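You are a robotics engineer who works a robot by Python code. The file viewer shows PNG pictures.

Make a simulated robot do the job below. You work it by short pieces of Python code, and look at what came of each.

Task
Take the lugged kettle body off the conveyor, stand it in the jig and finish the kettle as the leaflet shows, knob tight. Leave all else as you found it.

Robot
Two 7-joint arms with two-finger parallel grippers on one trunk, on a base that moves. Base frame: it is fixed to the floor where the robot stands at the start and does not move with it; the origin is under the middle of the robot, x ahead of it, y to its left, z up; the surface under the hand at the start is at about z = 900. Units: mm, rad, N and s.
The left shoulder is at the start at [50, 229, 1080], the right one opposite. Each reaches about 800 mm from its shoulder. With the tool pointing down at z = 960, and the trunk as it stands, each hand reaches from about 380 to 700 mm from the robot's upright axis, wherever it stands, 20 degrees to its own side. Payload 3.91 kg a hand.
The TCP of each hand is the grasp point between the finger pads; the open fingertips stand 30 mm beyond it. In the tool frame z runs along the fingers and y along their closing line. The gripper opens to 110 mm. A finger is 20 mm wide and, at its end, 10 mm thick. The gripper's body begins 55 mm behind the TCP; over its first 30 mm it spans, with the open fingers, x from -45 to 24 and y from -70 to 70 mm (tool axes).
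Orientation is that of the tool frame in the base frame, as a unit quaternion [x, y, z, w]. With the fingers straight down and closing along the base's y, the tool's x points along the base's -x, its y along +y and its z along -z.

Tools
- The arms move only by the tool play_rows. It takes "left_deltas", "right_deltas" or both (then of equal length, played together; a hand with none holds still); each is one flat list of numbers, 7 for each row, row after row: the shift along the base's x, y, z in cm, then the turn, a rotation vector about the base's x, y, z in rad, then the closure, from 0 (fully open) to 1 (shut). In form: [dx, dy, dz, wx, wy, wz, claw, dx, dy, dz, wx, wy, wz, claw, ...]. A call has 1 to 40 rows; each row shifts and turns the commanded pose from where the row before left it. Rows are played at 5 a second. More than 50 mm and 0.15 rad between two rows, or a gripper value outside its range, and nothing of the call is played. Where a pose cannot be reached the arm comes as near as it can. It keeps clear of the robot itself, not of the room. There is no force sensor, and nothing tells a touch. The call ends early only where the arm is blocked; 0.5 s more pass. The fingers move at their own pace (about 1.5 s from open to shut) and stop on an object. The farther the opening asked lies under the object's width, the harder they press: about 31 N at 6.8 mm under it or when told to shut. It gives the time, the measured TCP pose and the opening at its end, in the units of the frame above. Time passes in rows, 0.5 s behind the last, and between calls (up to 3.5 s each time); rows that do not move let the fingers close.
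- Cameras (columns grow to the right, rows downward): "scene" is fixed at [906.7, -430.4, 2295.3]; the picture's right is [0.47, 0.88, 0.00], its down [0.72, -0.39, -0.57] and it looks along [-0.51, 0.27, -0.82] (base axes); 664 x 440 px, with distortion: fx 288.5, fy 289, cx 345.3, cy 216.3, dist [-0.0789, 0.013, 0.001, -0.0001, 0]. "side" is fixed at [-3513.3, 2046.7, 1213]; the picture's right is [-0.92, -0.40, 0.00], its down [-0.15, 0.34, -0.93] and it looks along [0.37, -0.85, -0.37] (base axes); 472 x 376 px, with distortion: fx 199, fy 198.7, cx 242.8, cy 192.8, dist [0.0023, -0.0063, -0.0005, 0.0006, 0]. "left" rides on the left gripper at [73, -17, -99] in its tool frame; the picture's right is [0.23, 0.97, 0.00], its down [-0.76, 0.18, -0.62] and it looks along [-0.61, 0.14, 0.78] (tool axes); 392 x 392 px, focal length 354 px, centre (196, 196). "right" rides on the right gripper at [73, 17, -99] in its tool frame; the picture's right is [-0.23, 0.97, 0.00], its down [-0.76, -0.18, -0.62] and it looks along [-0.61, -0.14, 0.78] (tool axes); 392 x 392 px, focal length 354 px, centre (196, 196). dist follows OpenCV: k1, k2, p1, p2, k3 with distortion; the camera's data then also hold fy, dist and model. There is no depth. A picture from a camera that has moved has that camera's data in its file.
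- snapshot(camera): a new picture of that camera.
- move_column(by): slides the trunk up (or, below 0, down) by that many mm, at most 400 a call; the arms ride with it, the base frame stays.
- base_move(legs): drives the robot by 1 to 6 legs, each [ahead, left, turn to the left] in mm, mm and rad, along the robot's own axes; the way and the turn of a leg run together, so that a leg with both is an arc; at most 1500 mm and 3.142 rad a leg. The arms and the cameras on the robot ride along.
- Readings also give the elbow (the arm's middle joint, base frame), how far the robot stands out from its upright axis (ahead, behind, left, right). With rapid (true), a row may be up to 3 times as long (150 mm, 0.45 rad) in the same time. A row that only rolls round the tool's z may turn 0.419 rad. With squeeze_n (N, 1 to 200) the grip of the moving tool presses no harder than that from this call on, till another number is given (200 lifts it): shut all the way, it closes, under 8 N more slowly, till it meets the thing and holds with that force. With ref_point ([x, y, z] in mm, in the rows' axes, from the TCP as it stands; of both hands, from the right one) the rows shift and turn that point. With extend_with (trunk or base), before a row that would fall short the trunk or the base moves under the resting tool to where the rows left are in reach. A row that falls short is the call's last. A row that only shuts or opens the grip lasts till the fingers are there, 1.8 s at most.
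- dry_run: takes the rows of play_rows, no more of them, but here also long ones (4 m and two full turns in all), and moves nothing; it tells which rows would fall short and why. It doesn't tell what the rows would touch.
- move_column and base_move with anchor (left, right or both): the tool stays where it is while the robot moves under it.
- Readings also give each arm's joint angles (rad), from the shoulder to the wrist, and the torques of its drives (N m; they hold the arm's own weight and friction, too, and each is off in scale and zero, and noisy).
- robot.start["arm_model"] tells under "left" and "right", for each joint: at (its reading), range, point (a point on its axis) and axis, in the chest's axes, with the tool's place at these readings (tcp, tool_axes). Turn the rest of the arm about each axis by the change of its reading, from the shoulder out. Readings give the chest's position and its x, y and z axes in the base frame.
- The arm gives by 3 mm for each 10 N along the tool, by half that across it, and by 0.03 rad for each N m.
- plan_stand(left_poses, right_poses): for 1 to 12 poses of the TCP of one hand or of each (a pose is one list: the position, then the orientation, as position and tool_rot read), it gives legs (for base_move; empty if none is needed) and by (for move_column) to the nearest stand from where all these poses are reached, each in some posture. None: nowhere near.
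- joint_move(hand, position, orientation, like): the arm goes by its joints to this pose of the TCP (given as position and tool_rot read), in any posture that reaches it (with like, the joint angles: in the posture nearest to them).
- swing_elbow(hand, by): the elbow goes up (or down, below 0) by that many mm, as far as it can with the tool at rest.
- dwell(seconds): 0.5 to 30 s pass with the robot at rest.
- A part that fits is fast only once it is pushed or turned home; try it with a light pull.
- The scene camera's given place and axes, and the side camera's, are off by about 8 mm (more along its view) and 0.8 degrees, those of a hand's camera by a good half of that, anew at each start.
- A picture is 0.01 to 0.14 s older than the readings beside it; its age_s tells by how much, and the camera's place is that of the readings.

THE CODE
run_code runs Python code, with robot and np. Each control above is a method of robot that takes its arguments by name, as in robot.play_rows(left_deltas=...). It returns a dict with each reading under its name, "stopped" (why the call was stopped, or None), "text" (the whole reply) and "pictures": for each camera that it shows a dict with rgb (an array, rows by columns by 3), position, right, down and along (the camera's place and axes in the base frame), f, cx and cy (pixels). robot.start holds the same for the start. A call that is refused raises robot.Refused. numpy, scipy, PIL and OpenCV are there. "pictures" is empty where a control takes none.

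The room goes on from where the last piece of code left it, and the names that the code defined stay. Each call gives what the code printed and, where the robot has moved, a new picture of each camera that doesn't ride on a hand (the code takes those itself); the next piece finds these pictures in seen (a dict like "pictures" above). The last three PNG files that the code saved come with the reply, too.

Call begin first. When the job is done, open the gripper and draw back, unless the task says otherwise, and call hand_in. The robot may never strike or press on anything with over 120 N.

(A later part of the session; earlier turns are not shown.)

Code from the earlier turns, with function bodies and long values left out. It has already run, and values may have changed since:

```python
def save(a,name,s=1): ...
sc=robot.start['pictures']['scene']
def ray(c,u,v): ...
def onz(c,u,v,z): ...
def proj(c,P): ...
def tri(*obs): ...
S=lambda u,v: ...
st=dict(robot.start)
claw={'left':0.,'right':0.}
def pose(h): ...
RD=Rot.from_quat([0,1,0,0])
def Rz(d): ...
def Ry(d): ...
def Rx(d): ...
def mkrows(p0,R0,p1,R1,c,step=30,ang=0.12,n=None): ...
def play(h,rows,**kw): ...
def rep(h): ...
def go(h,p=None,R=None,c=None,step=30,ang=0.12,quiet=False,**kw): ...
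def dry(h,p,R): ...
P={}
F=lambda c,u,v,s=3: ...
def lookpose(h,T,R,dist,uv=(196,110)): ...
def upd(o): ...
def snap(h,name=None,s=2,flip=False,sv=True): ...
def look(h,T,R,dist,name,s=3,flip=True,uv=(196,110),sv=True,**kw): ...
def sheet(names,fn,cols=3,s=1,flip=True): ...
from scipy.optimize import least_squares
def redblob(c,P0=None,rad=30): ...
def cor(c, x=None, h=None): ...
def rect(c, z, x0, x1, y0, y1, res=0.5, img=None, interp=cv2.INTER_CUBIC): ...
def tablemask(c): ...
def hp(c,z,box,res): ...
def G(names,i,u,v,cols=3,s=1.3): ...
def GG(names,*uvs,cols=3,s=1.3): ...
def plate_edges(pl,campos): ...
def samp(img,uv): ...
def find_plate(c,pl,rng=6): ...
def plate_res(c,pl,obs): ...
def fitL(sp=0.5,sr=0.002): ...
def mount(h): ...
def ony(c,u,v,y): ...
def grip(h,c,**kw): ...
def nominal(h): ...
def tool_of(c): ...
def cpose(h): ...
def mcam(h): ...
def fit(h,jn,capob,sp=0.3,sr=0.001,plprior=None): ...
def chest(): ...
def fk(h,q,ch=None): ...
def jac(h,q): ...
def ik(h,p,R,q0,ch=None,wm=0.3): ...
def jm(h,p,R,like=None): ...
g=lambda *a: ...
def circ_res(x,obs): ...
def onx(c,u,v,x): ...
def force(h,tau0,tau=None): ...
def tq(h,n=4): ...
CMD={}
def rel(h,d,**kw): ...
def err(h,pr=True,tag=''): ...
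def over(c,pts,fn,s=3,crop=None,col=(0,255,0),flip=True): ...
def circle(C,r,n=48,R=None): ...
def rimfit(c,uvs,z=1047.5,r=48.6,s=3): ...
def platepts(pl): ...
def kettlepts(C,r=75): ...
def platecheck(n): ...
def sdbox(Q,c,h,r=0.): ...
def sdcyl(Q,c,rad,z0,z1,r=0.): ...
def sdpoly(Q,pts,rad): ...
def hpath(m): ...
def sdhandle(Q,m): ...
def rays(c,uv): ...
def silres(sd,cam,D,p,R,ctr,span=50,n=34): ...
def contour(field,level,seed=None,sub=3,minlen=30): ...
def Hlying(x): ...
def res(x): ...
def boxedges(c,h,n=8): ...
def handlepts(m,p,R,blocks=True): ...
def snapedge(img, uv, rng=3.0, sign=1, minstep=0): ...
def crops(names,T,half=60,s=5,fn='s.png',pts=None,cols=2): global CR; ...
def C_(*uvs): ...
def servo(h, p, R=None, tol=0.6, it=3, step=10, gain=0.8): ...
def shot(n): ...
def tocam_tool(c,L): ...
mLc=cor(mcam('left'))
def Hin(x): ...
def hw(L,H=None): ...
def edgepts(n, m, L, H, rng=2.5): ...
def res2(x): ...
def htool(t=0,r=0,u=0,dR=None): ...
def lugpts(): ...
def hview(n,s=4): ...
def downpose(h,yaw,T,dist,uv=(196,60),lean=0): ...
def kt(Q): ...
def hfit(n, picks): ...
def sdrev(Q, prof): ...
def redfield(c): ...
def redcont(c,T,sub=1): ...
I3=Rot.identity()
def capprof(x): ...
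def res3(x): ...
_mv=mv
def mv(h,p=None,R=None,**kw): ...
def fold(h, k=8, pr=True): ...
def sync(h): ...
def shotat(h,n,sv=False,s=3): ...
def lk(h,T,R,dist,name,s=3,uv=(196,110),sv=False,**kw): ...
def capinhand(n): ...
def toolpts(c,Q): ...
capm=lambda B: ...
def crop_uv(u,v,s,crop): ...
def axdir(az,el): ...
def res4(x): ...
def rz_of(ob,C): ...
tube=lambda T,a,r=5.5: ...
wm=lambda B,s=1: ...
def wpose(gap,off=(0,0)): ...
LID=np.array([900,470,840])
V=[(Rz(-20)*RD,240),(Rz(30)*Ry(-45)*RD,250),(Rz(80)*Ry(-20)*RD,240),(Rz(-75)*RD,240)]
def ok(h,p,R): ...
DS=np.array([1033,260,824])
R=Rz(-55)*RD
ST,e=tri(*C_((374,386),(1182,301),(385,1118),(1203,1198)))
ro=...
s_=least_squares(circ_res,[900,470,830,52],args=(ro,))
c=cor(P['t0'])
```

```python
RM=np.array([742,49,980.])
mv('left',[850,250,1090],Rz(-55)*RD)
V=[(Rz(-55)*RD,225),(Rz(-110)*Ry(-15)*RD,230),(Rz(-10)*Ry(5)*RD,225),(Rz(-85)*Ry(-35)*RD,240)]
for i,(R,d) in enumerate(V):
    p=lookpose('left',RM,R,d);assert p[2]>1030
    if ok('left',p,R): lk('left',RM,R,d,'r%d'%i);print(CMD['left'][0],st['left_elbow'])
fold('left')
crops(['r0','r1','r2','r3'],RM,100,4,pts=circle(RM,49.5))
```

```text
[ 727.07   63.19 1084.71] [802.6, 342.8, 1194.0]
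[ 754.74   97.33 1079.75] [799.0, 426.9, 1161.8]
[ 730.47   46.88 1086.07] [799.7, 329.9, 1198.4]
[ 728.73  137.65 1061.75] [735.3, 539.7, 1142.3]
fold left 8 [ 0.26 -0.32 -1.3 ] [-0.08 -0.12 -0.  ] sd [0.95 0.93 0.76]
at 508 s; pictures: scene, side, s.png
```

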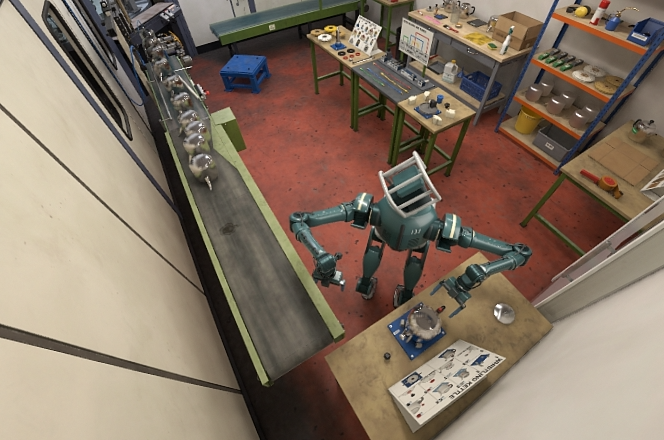

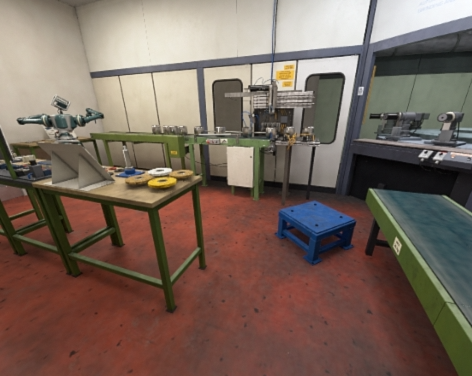

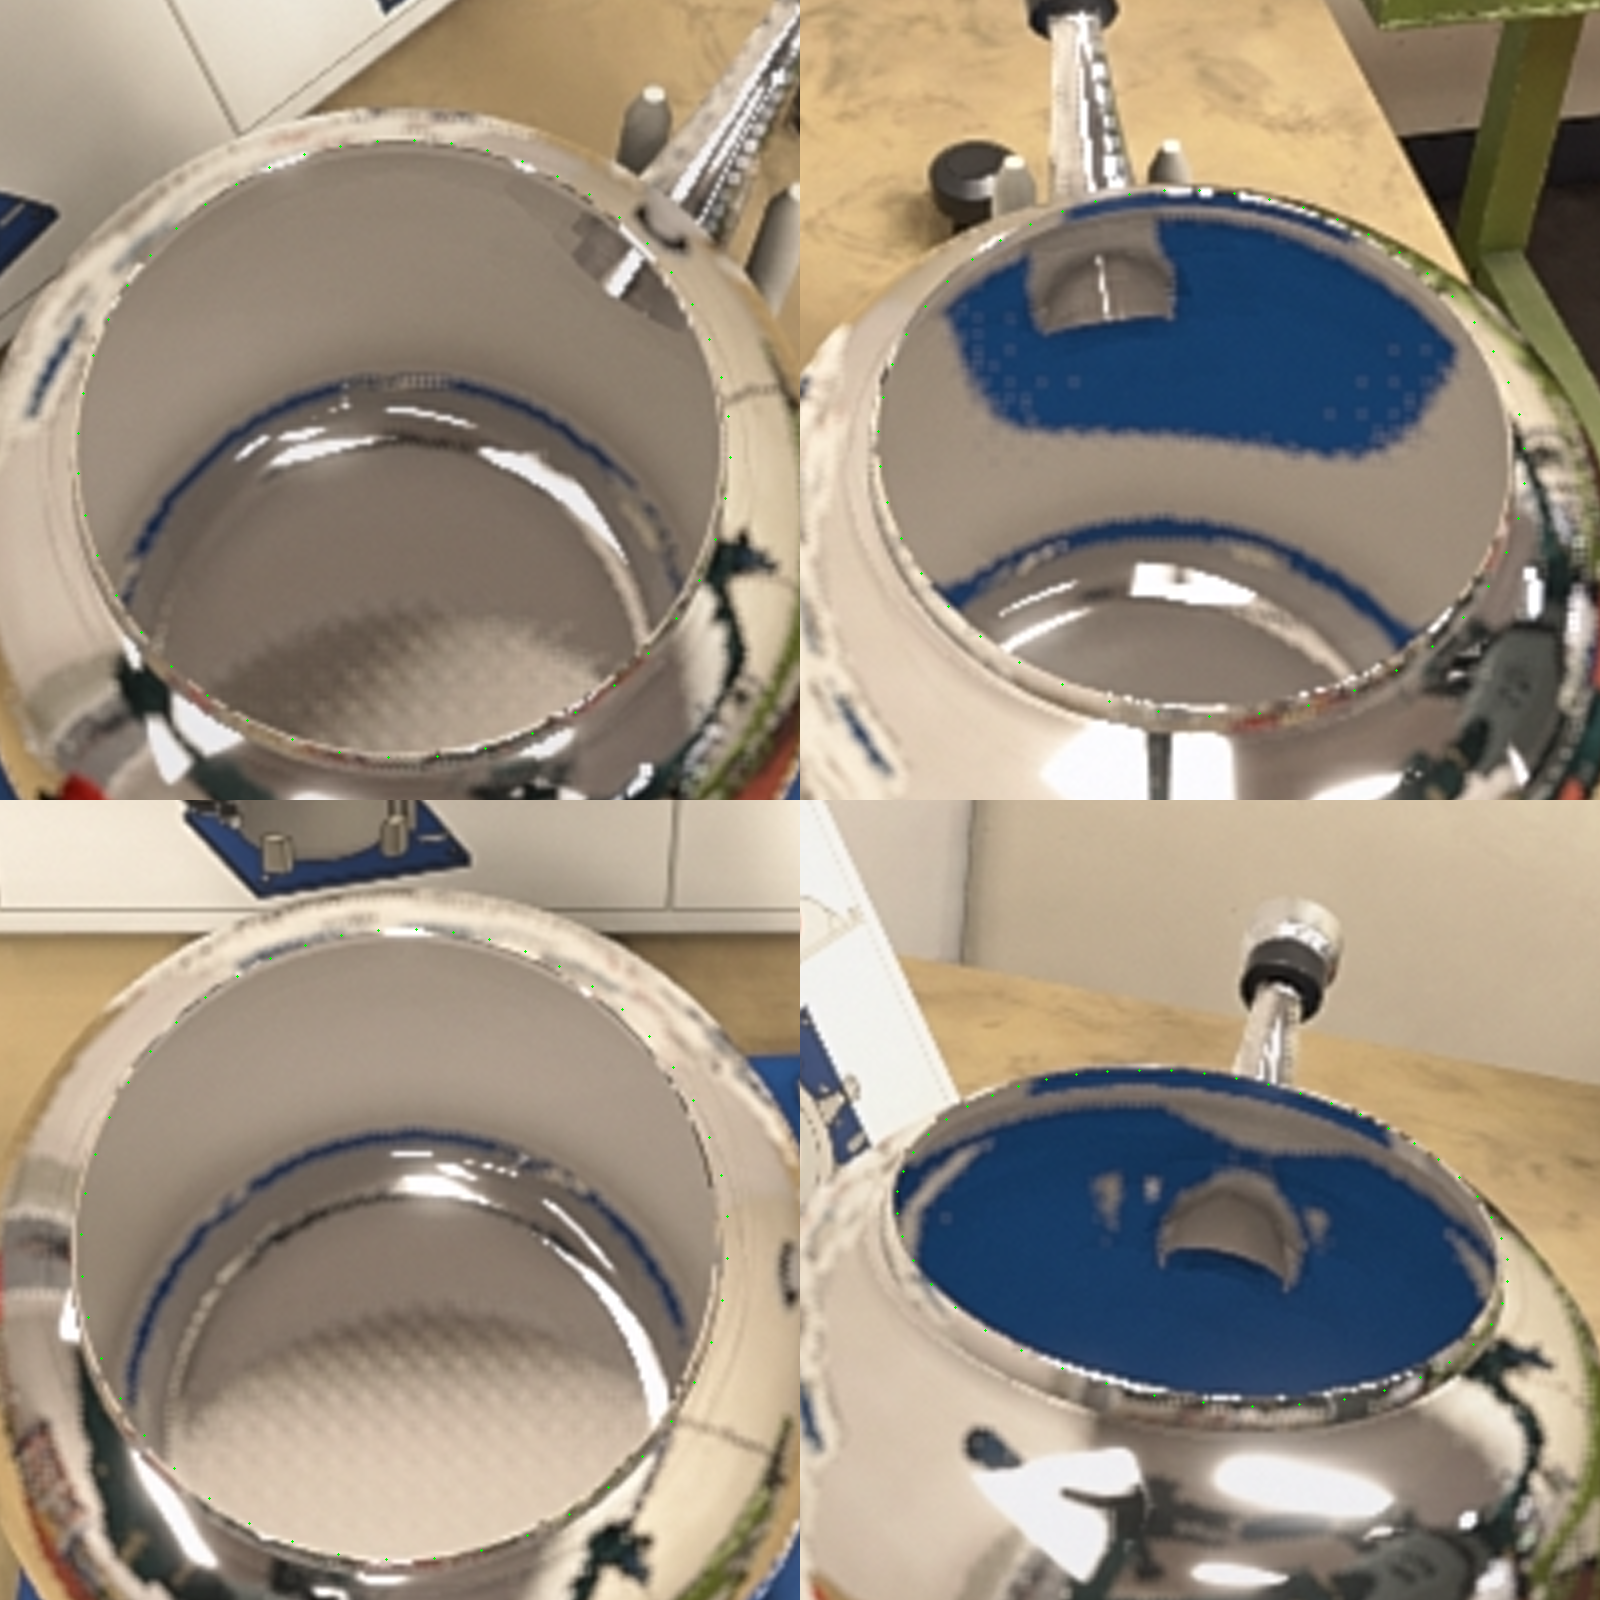

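```python
RM=np.array([742.5,49.2,980.3]);RLd=Rz(-55)*RD
mv('left',[820,300,1070],RLd,c=1-24/110);mv('left',[ST[0],ST[1],950],RLd);mv('left',[ST[0],ST[1],896],RLd,step=15,hold=2);c=shotat('left','l4');fold('left',5)
over(c,np.r_[circle(ST,2.7,12),circle([ST[0],ST[1],829.3],52.7,96)],'l4.png',4,(60,150,340,392));
```

```text
fold left 5 [0.56 0.37 0.19] [-0.03 -0.08  0.06] sd [0.21 0.9  0.28]
at 514 s; pictures: scene, side, l4.png
```

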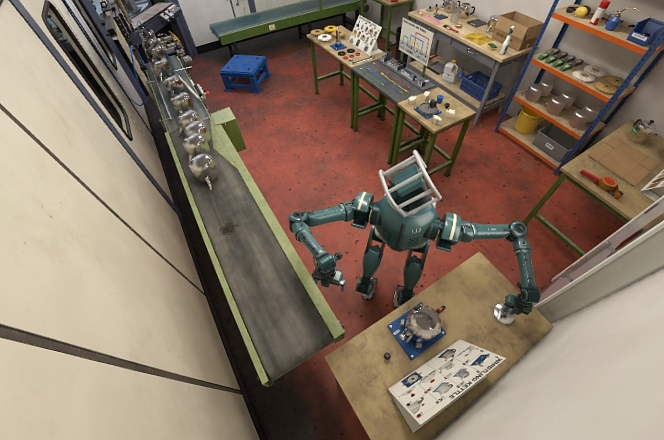

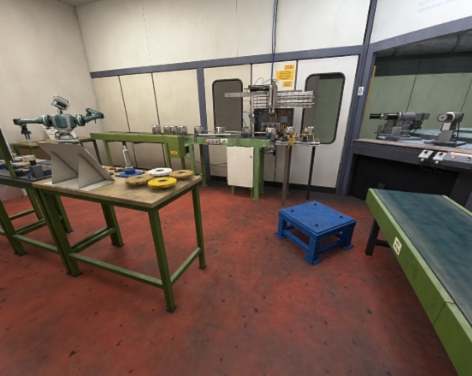

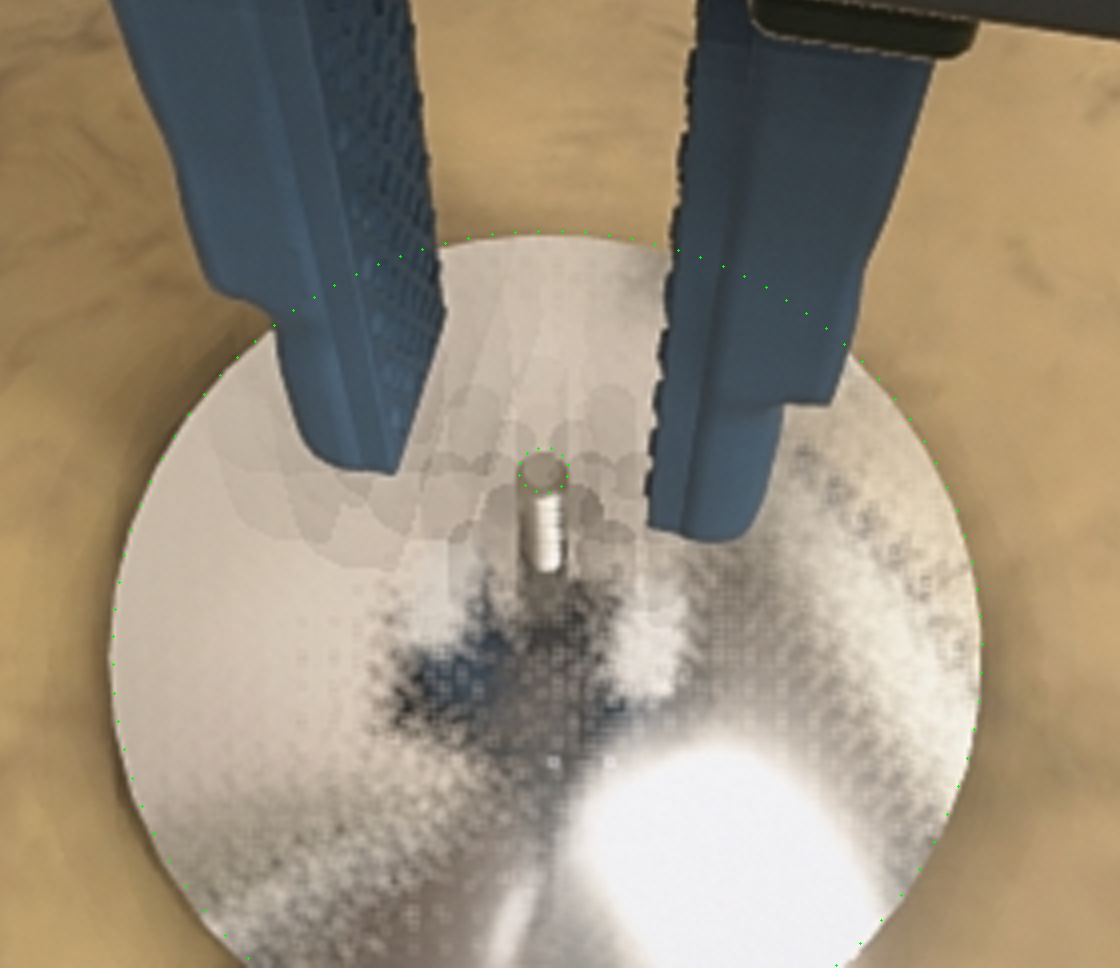

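```python
Q=onz(mLc,*crop_uv(543,472,4,(60,150)),39.8);print(Q)
G0=np.array([CMD['left'][0][0],CMD['left'][0][1],868.8])+RLd.apply([Q[0],Q[1],0])
mv('left',G0,RLd,step=7,hold=1);t0=np.array(st['left_joint torques']);grip('left',1);shotat('left','l5')
rel('left',[0,0,40],step=8,hold=1);c=shotat('left','l6');print(force('left',t0))
LT=np.array([0,0,39.5])
save(np.hstack([over(P[n],toolpts(P[n],np.r_[circle(LT,52.7,96),circle([0,0,12.6],2.7,12)]),None,3,(40,140,360,392)) for n in('l5','l6')]),'l6.png')
```

```text
[ 0.99 -0.35 39.8 ]
left width 4.4
[ 0.49 -0.21 -1.26]
at 517 s; pictures: scene, side, l6.png
```

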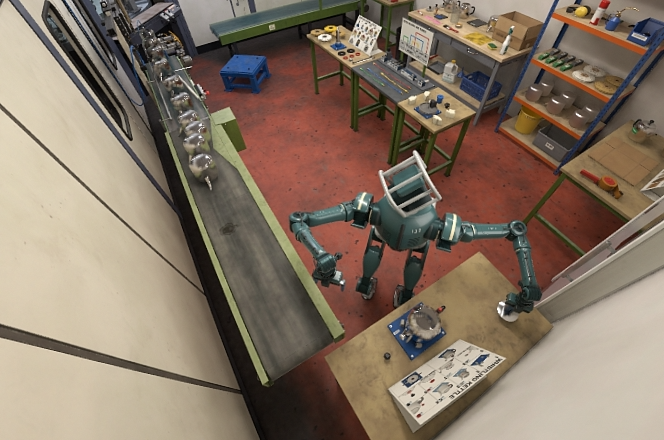

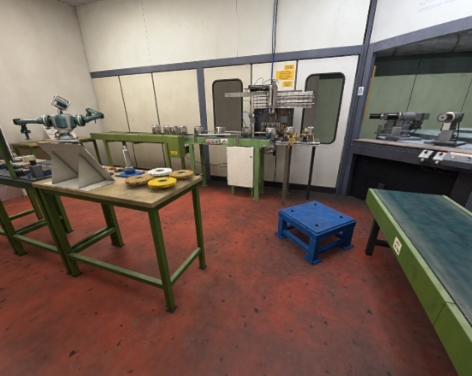

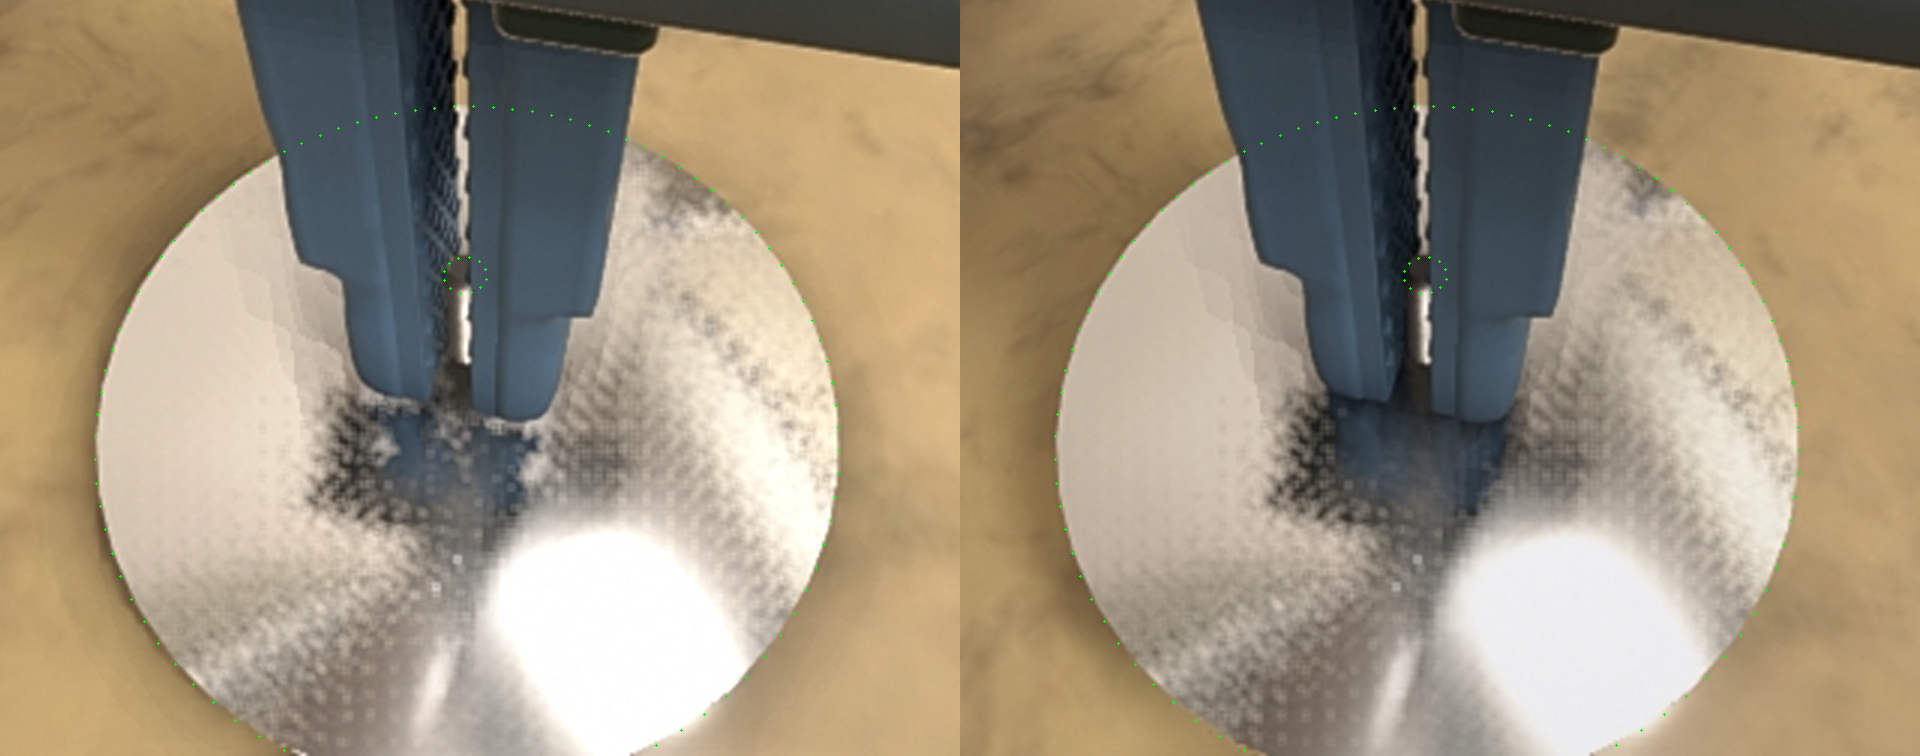

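```python
mv('left',[860,400,1000],RLd,step=20);mv('left',[790,200,1085],RLd,step=20);mv('left',[RM[0],RM[1],1085],RLd,step=20,hold=1);shotat('left','l7')
mv('left',[RM[0],RM[1],1060],RLd,step=10,hold=1);shotat('left','l8');mv('left',[RM[0],RM[1],1040],RLd,step=8,hold=1);shotat('left','l9');fold('left',7)
mv('left',[RM[0],RM[1],1033],RLd,step=4,hold=1);t0=np.array(st['left_joint torques'])
for z in (1030,1028,1026,1024,1022,1020,1018):
    _mv('left',[RM[0],RM[1],z],RLd,step=2,hold=1);e,w=err('left',False);f=force('left',t0);print(z,'err',e,pose('left')[0][2],'F',f,st['left_joint torques'][4:])
    if np.linalg.norm(f)>6:break
c=snap('left','l10',sv=False)
save(np.hstack([over(P[n],np.r_[toolpts(P[n],circle(LT,52.7,96)),circle(RM,49.5,96)],None,2.5 and 2,(0,120,392,392)) for n in('l7','l10')]),'l10.png',1.2)
```

```text
fold left 7 [ 1.91 -0.71 -0.16] [ 0.01 -0.1   0.04] sd [0.91 0.39 0.43]
1030 err [-1.31 -0.52 -0.35] 1030.1 F [-0.29  0.12  0.53] [0.04, 0.05, -0.04]
1028 err [-0.87 -0.54 -0.22] 1028.8 F [0.28 0.9  2.15] [0.09, 0.22, -0.04]
1026 err [-0.16  0.13  0.7 ] 1027.6 F [1.07 1.71 3.43] [0.19, 0.41, -0.05]
1024 err [-1.55 -0.58 -0.24] 1024.6 F [-0.25  0.42  0.44] [0.02, 0.08, 0.02]
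1022 err [-0.97 -0.13  0.98] 1022.2 F [-0.17  0.3   1.68] [0.04, 0.09, -0.02]
1020 err [-0.96 -0.12  2.98] 1022.2 F [-0.94  0.85  5.89] [-0.15, 0.11, 0.0]
at 530 s; pictures: scene, side, l10.png
```

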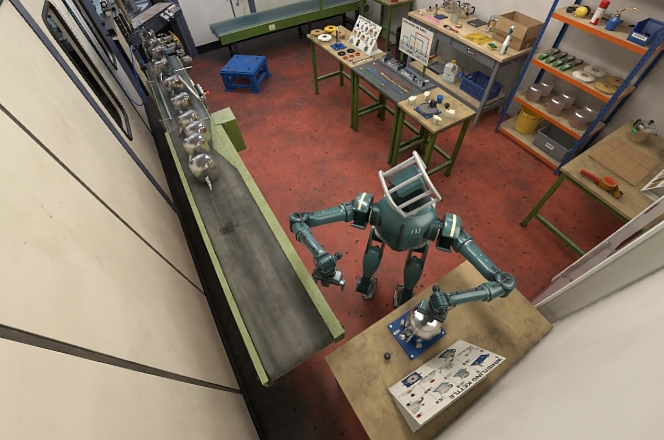

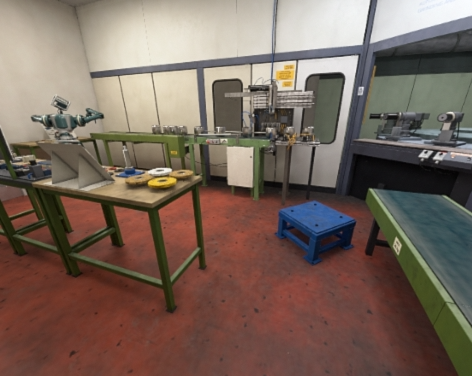

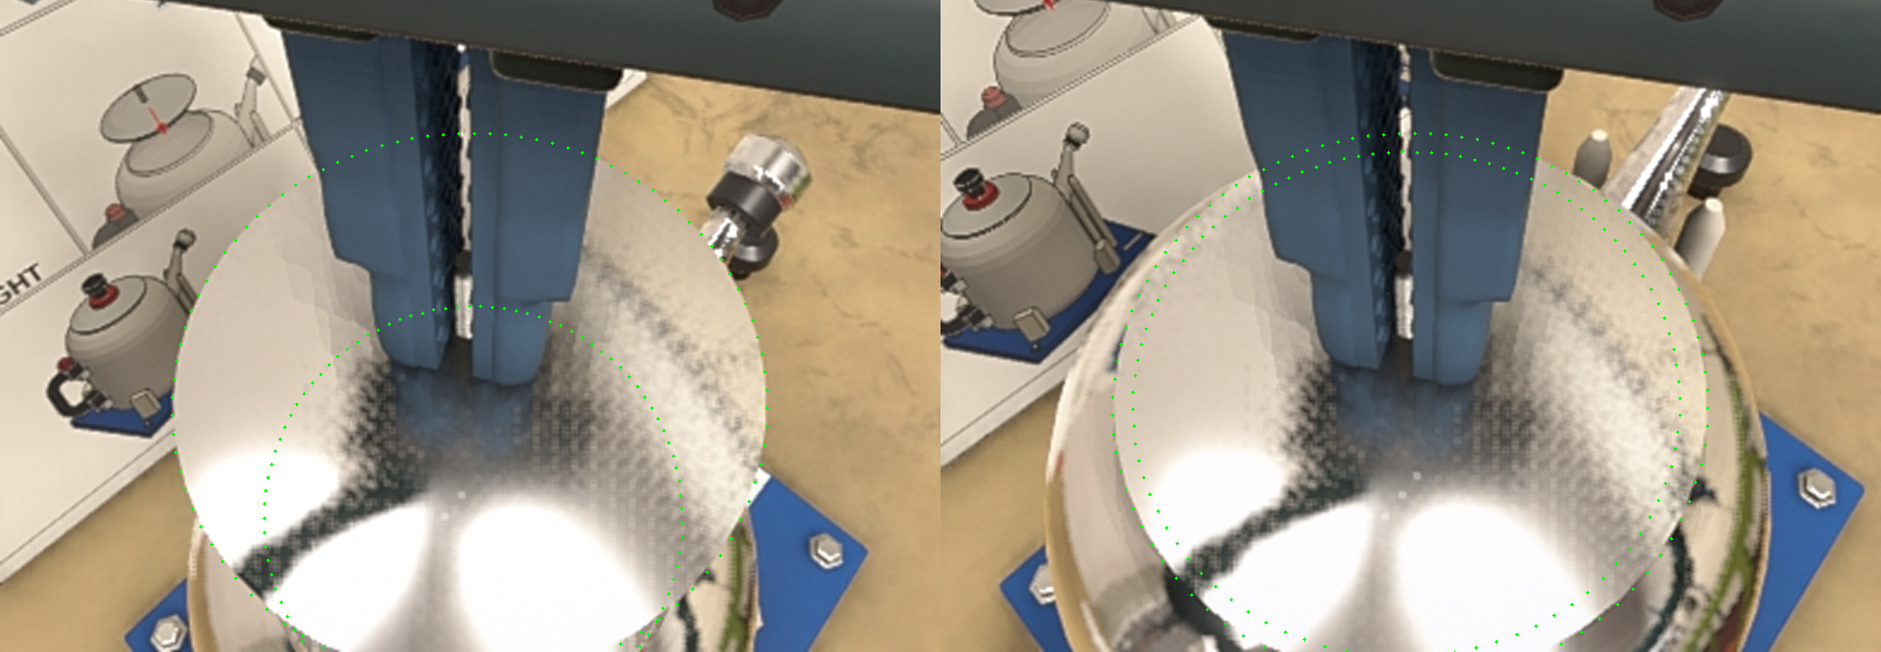

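```python
ns=[]
for i,z in enumerate((1018,1016,1014,1019,1022,1024,1026)):
    _mv('left',[RM[0],RM[1],z],RLd,step=2,hold=1);e,w=err('left',False);f=force('left',t0);print(z,'z',round(z+e[2],1),pose('left')[0][2],'F',f,st['left_joint torques'][4:])
    n='u%d'%i;snap('left',n,sv=False);ns.append(n)
save(np.hstack([over(P[n],toolpts(P[n],circle(LT,52.7,96)),None,2,(30,150,360,392)) for n in('u2','u4','u6')]),'s.png')
```

```text
1018 z 1023.0 1022.2 F [-0.12  1.03  9.04] [0.02, 0.19, -0.02]
1016 z 1022.9 1022.2 F [ 0.16  1.82 13.01] [0.03, 0.37, -0.02]
1014 z 1022.9 1022.1 F [ 0.4   2.59 17.22] [0.03, 0.52, 0.0]
1019 z 1023.1 1022.3 F [-1.82  2.1   6.95] [-0.33, 0.29, -0.05]
1022 z 1022.5 1022.7 F [-0.9   1.48  3.95] [-0.16, 0.23, 0.01]
1024 z 1023.1 1023.1 F [-0.57  1.44 -0.76] [-0.1, 0.25, -0.03]
1026 z 1024.7 1025.5 F [-0.04 -0.67 -5.64] [0.13, -0.08, 0.0]
at 534 s; pictures: scene, side, s.png
```

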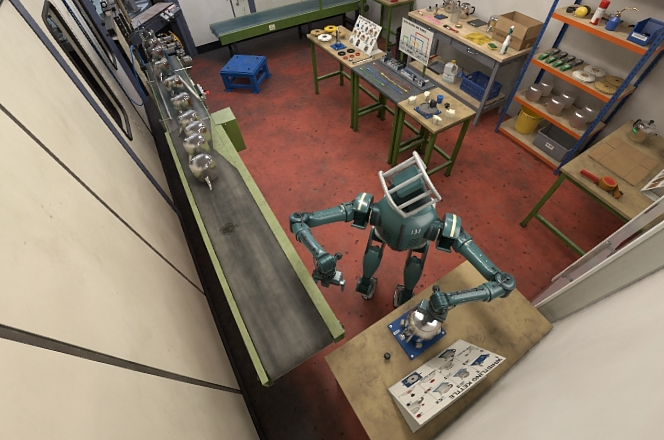

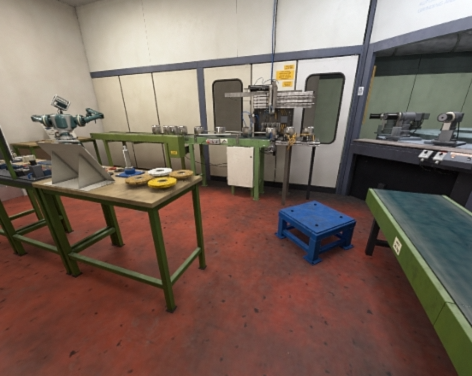

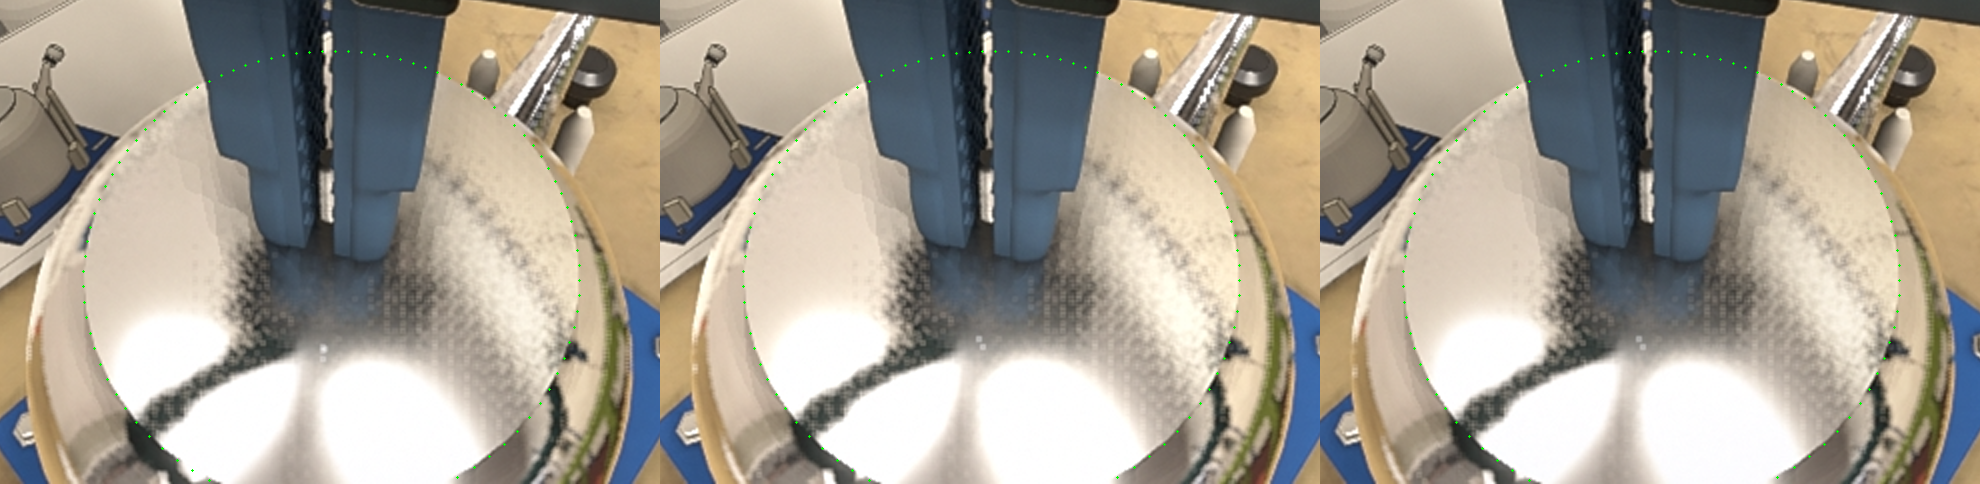

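```python
for z in (1022,1018,1022.5): _mv('left',[RM[0],RM[1],z],RLd,step=2,hold=1)
grip('left',1-30/110);mv('left',[RM[0],RM[1],1068],RLd,step=12,hold=2);shotat('left','s0')
S0=np.array([RM[0],RM[1],1010])
mv('left',[RM[0],RM[1]+10,1105],RLd,c=0)
V=[(Rz(-115)*Ry(-25)*RD,200),(Rz(-85)*Ry(-60)*RD,230),(Rz(-50)*Ry(-35)*RD,200)]
for i,(R,d) in enumerate(V):
    p=lookpose('left',S0,R,d)
    if ok('left',p,R): lk('left',S0,R,d,'s%d'%(i+1));print(CMD['left'][0],st['left_elbow'])
sn=[n for n in('s0','s1','s2','s3') if n in P]
crops(sn,S0-[0,0,15],100,4)
```

```text
left width 30.5
[ 759.34   89.45 1080.23] [788.3, 442.8, 1149.4]
dry: left hand would fall short: row 6 (row 6: joint 4 at its end (1 is at the shoulder); short by 6.0 mm and 0.052 rad; the last pose is in reach with the trunk moved by -100.0 mm; with extend_with the robot looks for a place from which the rows are in reach)
[ 705.72   90.31 1071.59] [795.9, 422.0, 1170.8]
at 545 s; pictures: scene, side, s.png
```

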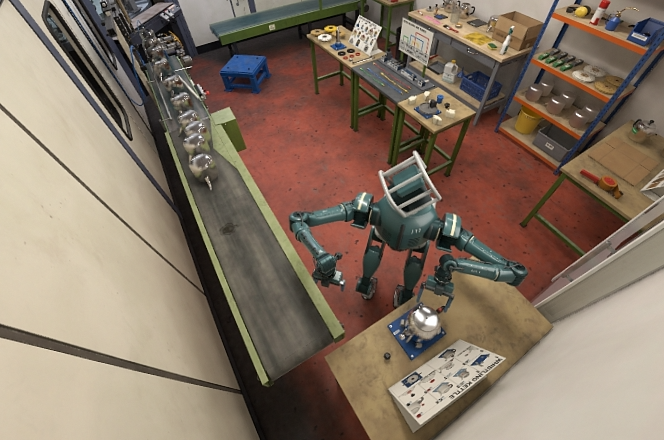

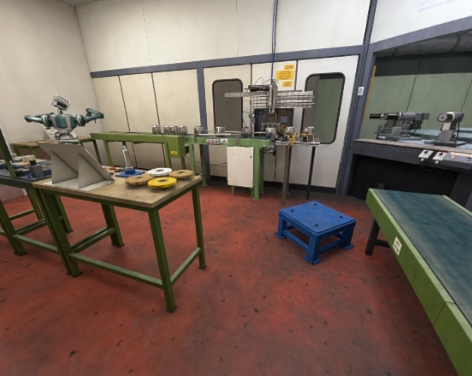

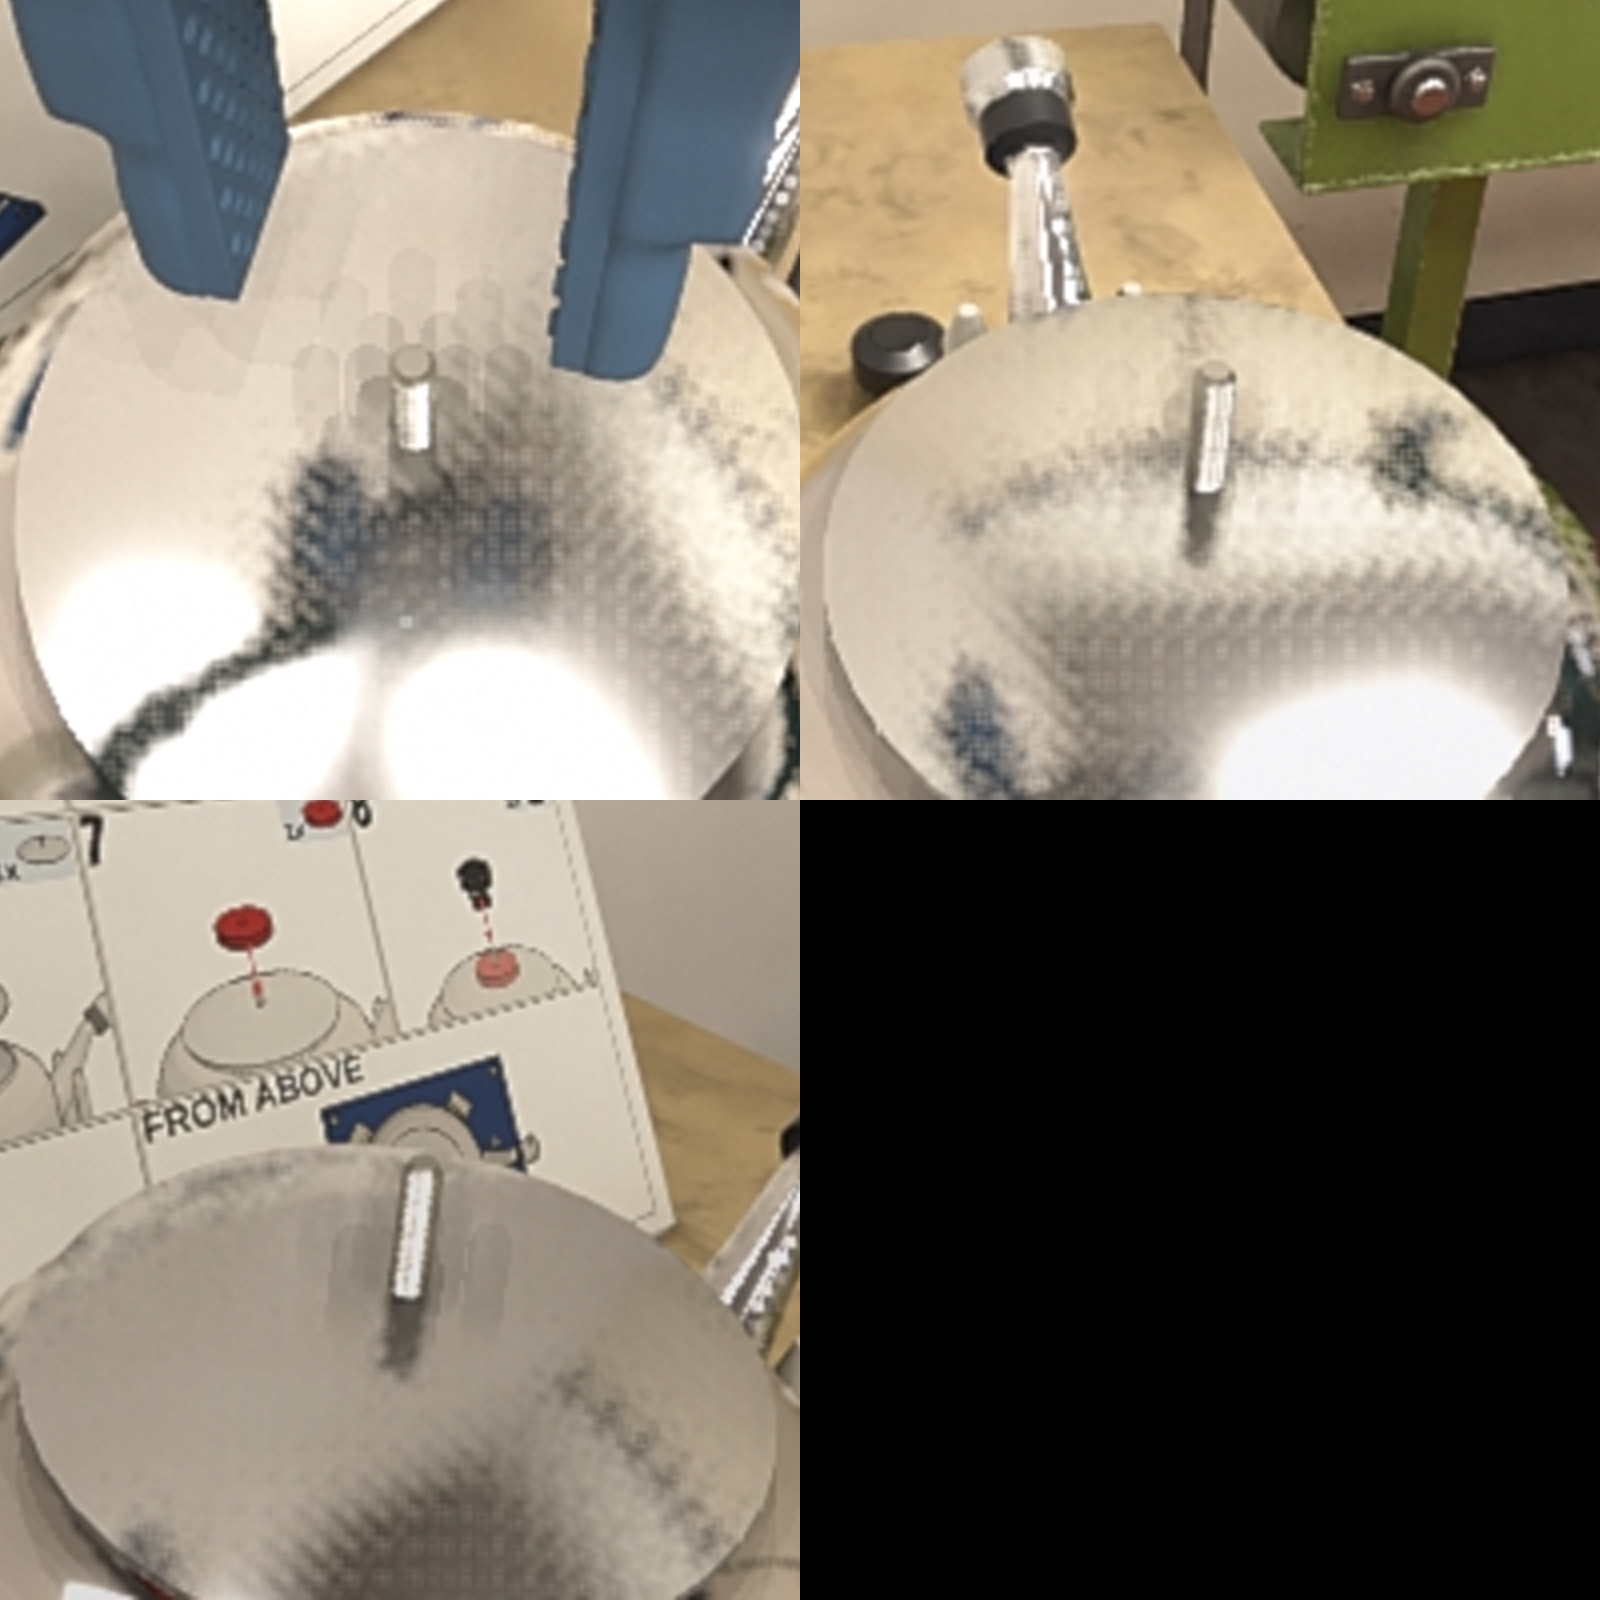

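```python
S0,e=tri(*C_((413,364),(1218,374),(424,1166)));print('stud',S0,e)
DS=np.array([1010.4,249.1,820]);RDs=Rz(-90)*Ry(-12)*RD;tz=RDs.apply([0,0,1]);print(tz,RDs.apply([1,0,0]))
print(ik('left',DS+[0,5,32],RDs,np.array(st['left_joint angles'])))
mv('left',[850,320,1080],Rz(-80)*RD,c=1-54/110);mv('left',[990,330,980],RDs)
mv('left',DS-tz*110+[0,15,0],RDs,step=20,hold=2);shotat('left','t1')
mv('left',DS-tz*68,RDs,step=12,hold=2);c=shotat('left','t2',sv=True);fold('left',6);rep('left');print(st['left_elbow'])
dob=[]
for n in ('t0','t1','t2'):
    cc=cor(P[n]);uv=redcont(cc,DS+[8,0,7]);dob.append((cc,rays(cc,uv)))
def res5(x):
    nz=x[5:].reshape(-1,3)
    return np.concatenate([silres(lambda Q:sdcyl(Q,[0,0],x[3],0,x[4],.3),c['position']+nz[i],D,x[:3],I3,[0,0,3],24,17)/.25 for i,(c,D) in enumerate(dob)]+[nz.ravel()/.8,[(x[2]-820)/.3]])
s_=least_squares(res5,np.r_[DS,19,7,np.zeros(9)],loss='cauchy');print(s_.x)
```

```text
stud [ 741.78   48.65 1010.56] [0.65 1.1  0.93]
[ 0.   -0.21 -0.98] [-0.    0.98 -0.21]
(array([ 1.15,  1.29, -1.33,  1.21,  1.69, -1.24, -0.9 ]), np.float64(0.0004013183422835093), np.float64(0.7703757991675053))
fold left 6 [-2.69 -0.31 -1.12] [ 0.22  0.19 -0.15] sd [1.14 0.55 0.51]
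left p [1008.8  263.   884.8] x [ 0.    0.98 -0.21] y [ 1.   -0.   -0.01] z [-0.01 -0.21 -0.98] w 54.0 q [ 1.39  1.33 -1.57  1.25  1.76 -1.26 -0.9 ] t 551.3
[773.1, 476.7, 1123.8]
[1009.77  250.76  820.03   19.13    6.51   -0.33    1.16   -0.14    0.36   -0.2    -0.25   -0.02   -0.18    0.13]
at 551 s; pictures: scene, side, t2.png
```

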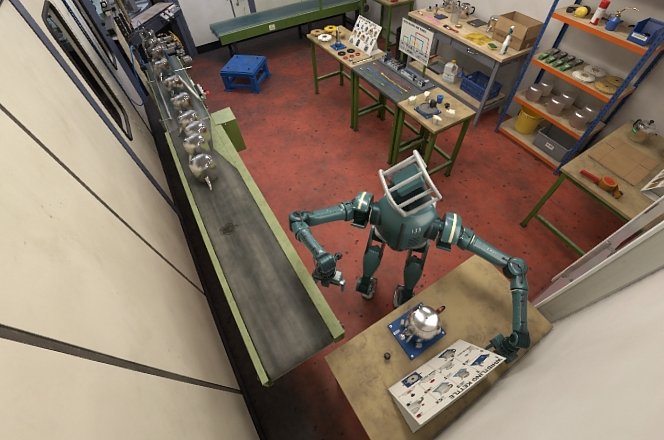

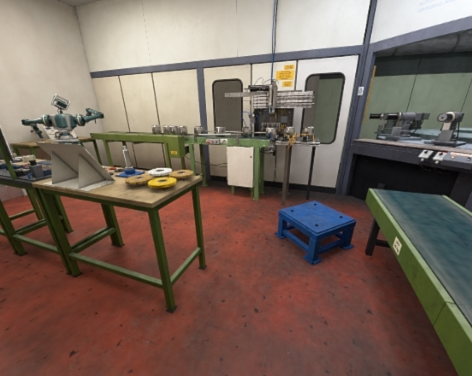

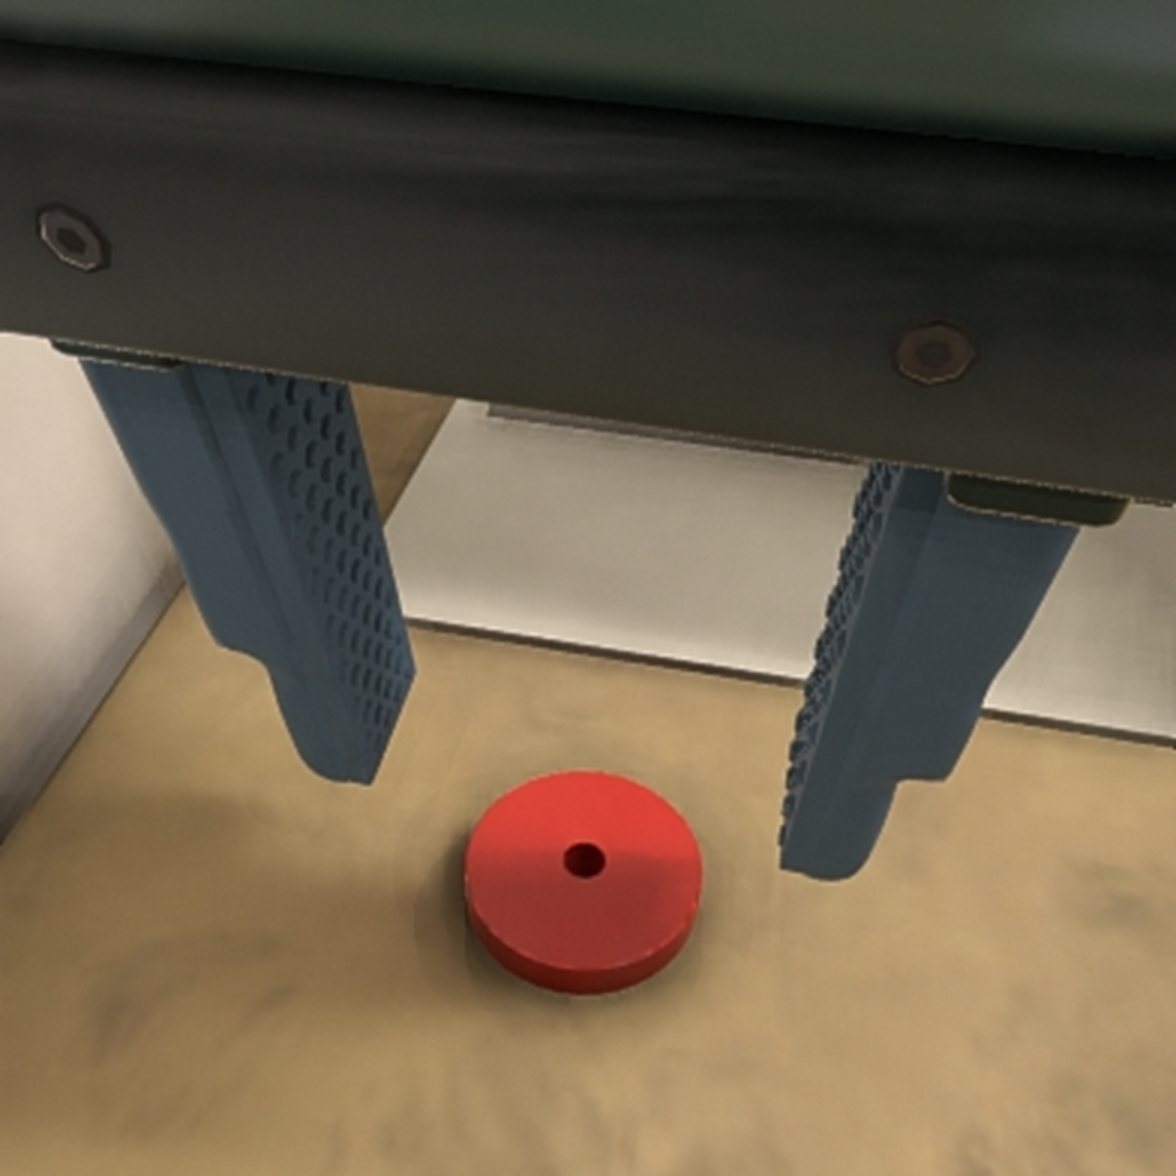

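```python
DS=np.array([1009.8,250.8,820]);G0=np.array([1009.8,255,852.4])
mv('left',G0-tz*10,RDs,step=8,hold=1);err('left');t0=np.array(st['left_joint torques'])
for d in (3,1,0,-1,-2):
    _mv('left',G0+[0,0,d],RDs,step=4,hold=1);e,w=err('left',False);f=force('left',t0);print(d,e,f)
    if f[2]>2.2:
        _mv('left',G0+[0,0,d+1],RDs,hold=1);print(force('left',t0));break
zg=CMD['left'][0][2]
snap('left','t3',sv=False);grip('left',1);snap('left','t4',sv=False);print(force('left',t0))
rel('left',[0,8,35],step=7,hold=1);c=shotat('left','t5')
save(np.hstack([over(P[n],[[0,0,-9e4]],None,4,(115,190,275,320)) for n in('t3','t4','t5')]),'s.png')
```

```text
left at [1011.12  257.64  863.07] err [1.32 0.56 0.89] deg [-0.23 -0.18 -0.15] w 54.0 tq [10.11, 3.0, 5.74, -0.14, 0.21, 0.01, -0.03]
3 [ 0.75 -0.45  0.98] [-0.45  0.74  1.62]
1 [-0.12 -0.55 -0.06] [-0.32  0.33  1.33]
0 [ 0.8  -1.47 -0.08] [-0.49  1.01  1.79]
-1 [ 1.14  0.58 -0.95] [-0.48  1.07  1.76]
-2 [1.01 0.43 0.11] [0.97 1.68 3.15]
[-0.44  0.75  1.24]
left width 36.0
[-0.32  0.34  1.16]
at 559 s; pictures: scene, side, s.png
```

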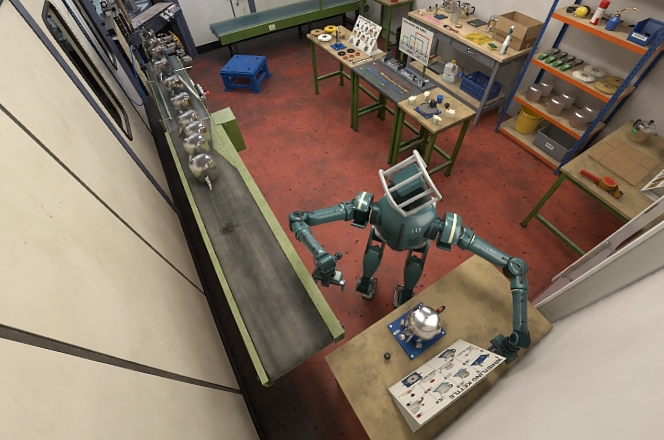

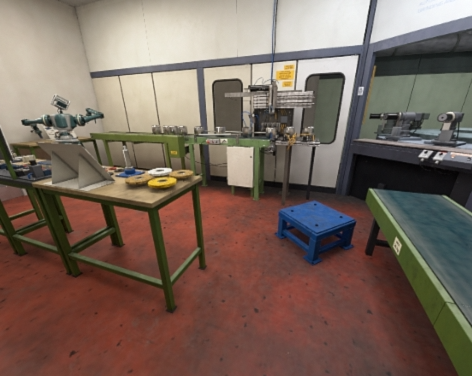

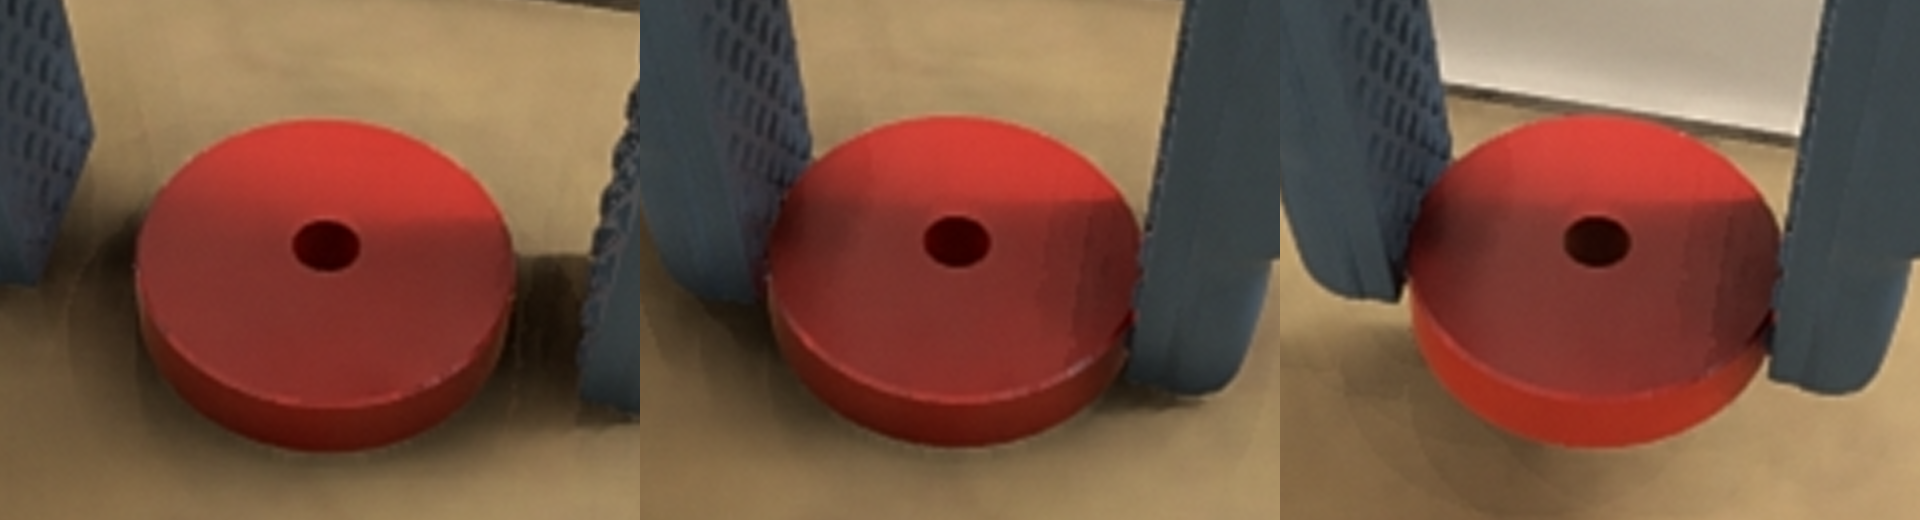

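```python
upv=RDs.inv().apply([0,0,1])
def onplane(c,uv,P0,n_):
    o,d=ray(c,*uv);return o+d*((P0-o)@n_)/(d@n_)
huv=crop_uv(1597-1280,241,4,(115,190))
for hgt in (24,24.7,25.4):
    Ht_=onplane(mLc,huv,-upv*hgt,upv);print(hgt,Ht_,[round(float(np.linalg.norm(onplane(mLc,crop_uv(u-1280,v,4,(115,190)),-upv*hgt,upv)-Ht_)),2) for u,v in((1409,265),(1597,116),(1597,400),(1564,241),(1631,241))])
DH=onplane(mLc,huv,-upv*24.7,upv);DB=DH-upv*7
def dpose(gap,off=(0,0)): return S0+[off[0],off[1],gap]-RDs.apply(DB)
mv('left',[990,330,980],RDs,step=20);mv('left',[830,260,1095],RDs,step=25);mv('left',dpose(55),RDs,step=20,hold=2);shotat('left','t6')
mv('left',dpose(42),RDs,step=8,hold=2);shotat('left','t7');mv('left',dpose(32),RDs,step=8,hold=2);shotat('left','t8');rep('left')
save(np.hstack([over(P[n],np.r_[toolpts(P[n],circle(DH,3.3,12,RDs.inv())),circle(S0,2.7,12)],None,5,(135,210,260,392)) for n in('t6','t7','t8')]),'s.png')
```

```text
24 [ 1.29  0.08 24.26] [18.7, 18.17, 18.87, 3.29, 3.4]
24.7 [ 0.83  0.19 25.08] [18.82, 18.29, 18.99, 3.32, 3.42]
25.4 [ 0.37  0.3  25.89] [18.95, 18.41, 19.12, 3.34, 3.45]
left p [ 740.9   55.3 1074.2] x [ 0.    0.98 -0.21] y [ 1. -0.  0.] z [ 0.   -0.21 -0.98] w 36.0 q [ 1.62  0.95 -1.21  1.99  1.7  -1.72  0.28] t 567.2
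at 567 s; pictures: scene, side, s.png
```

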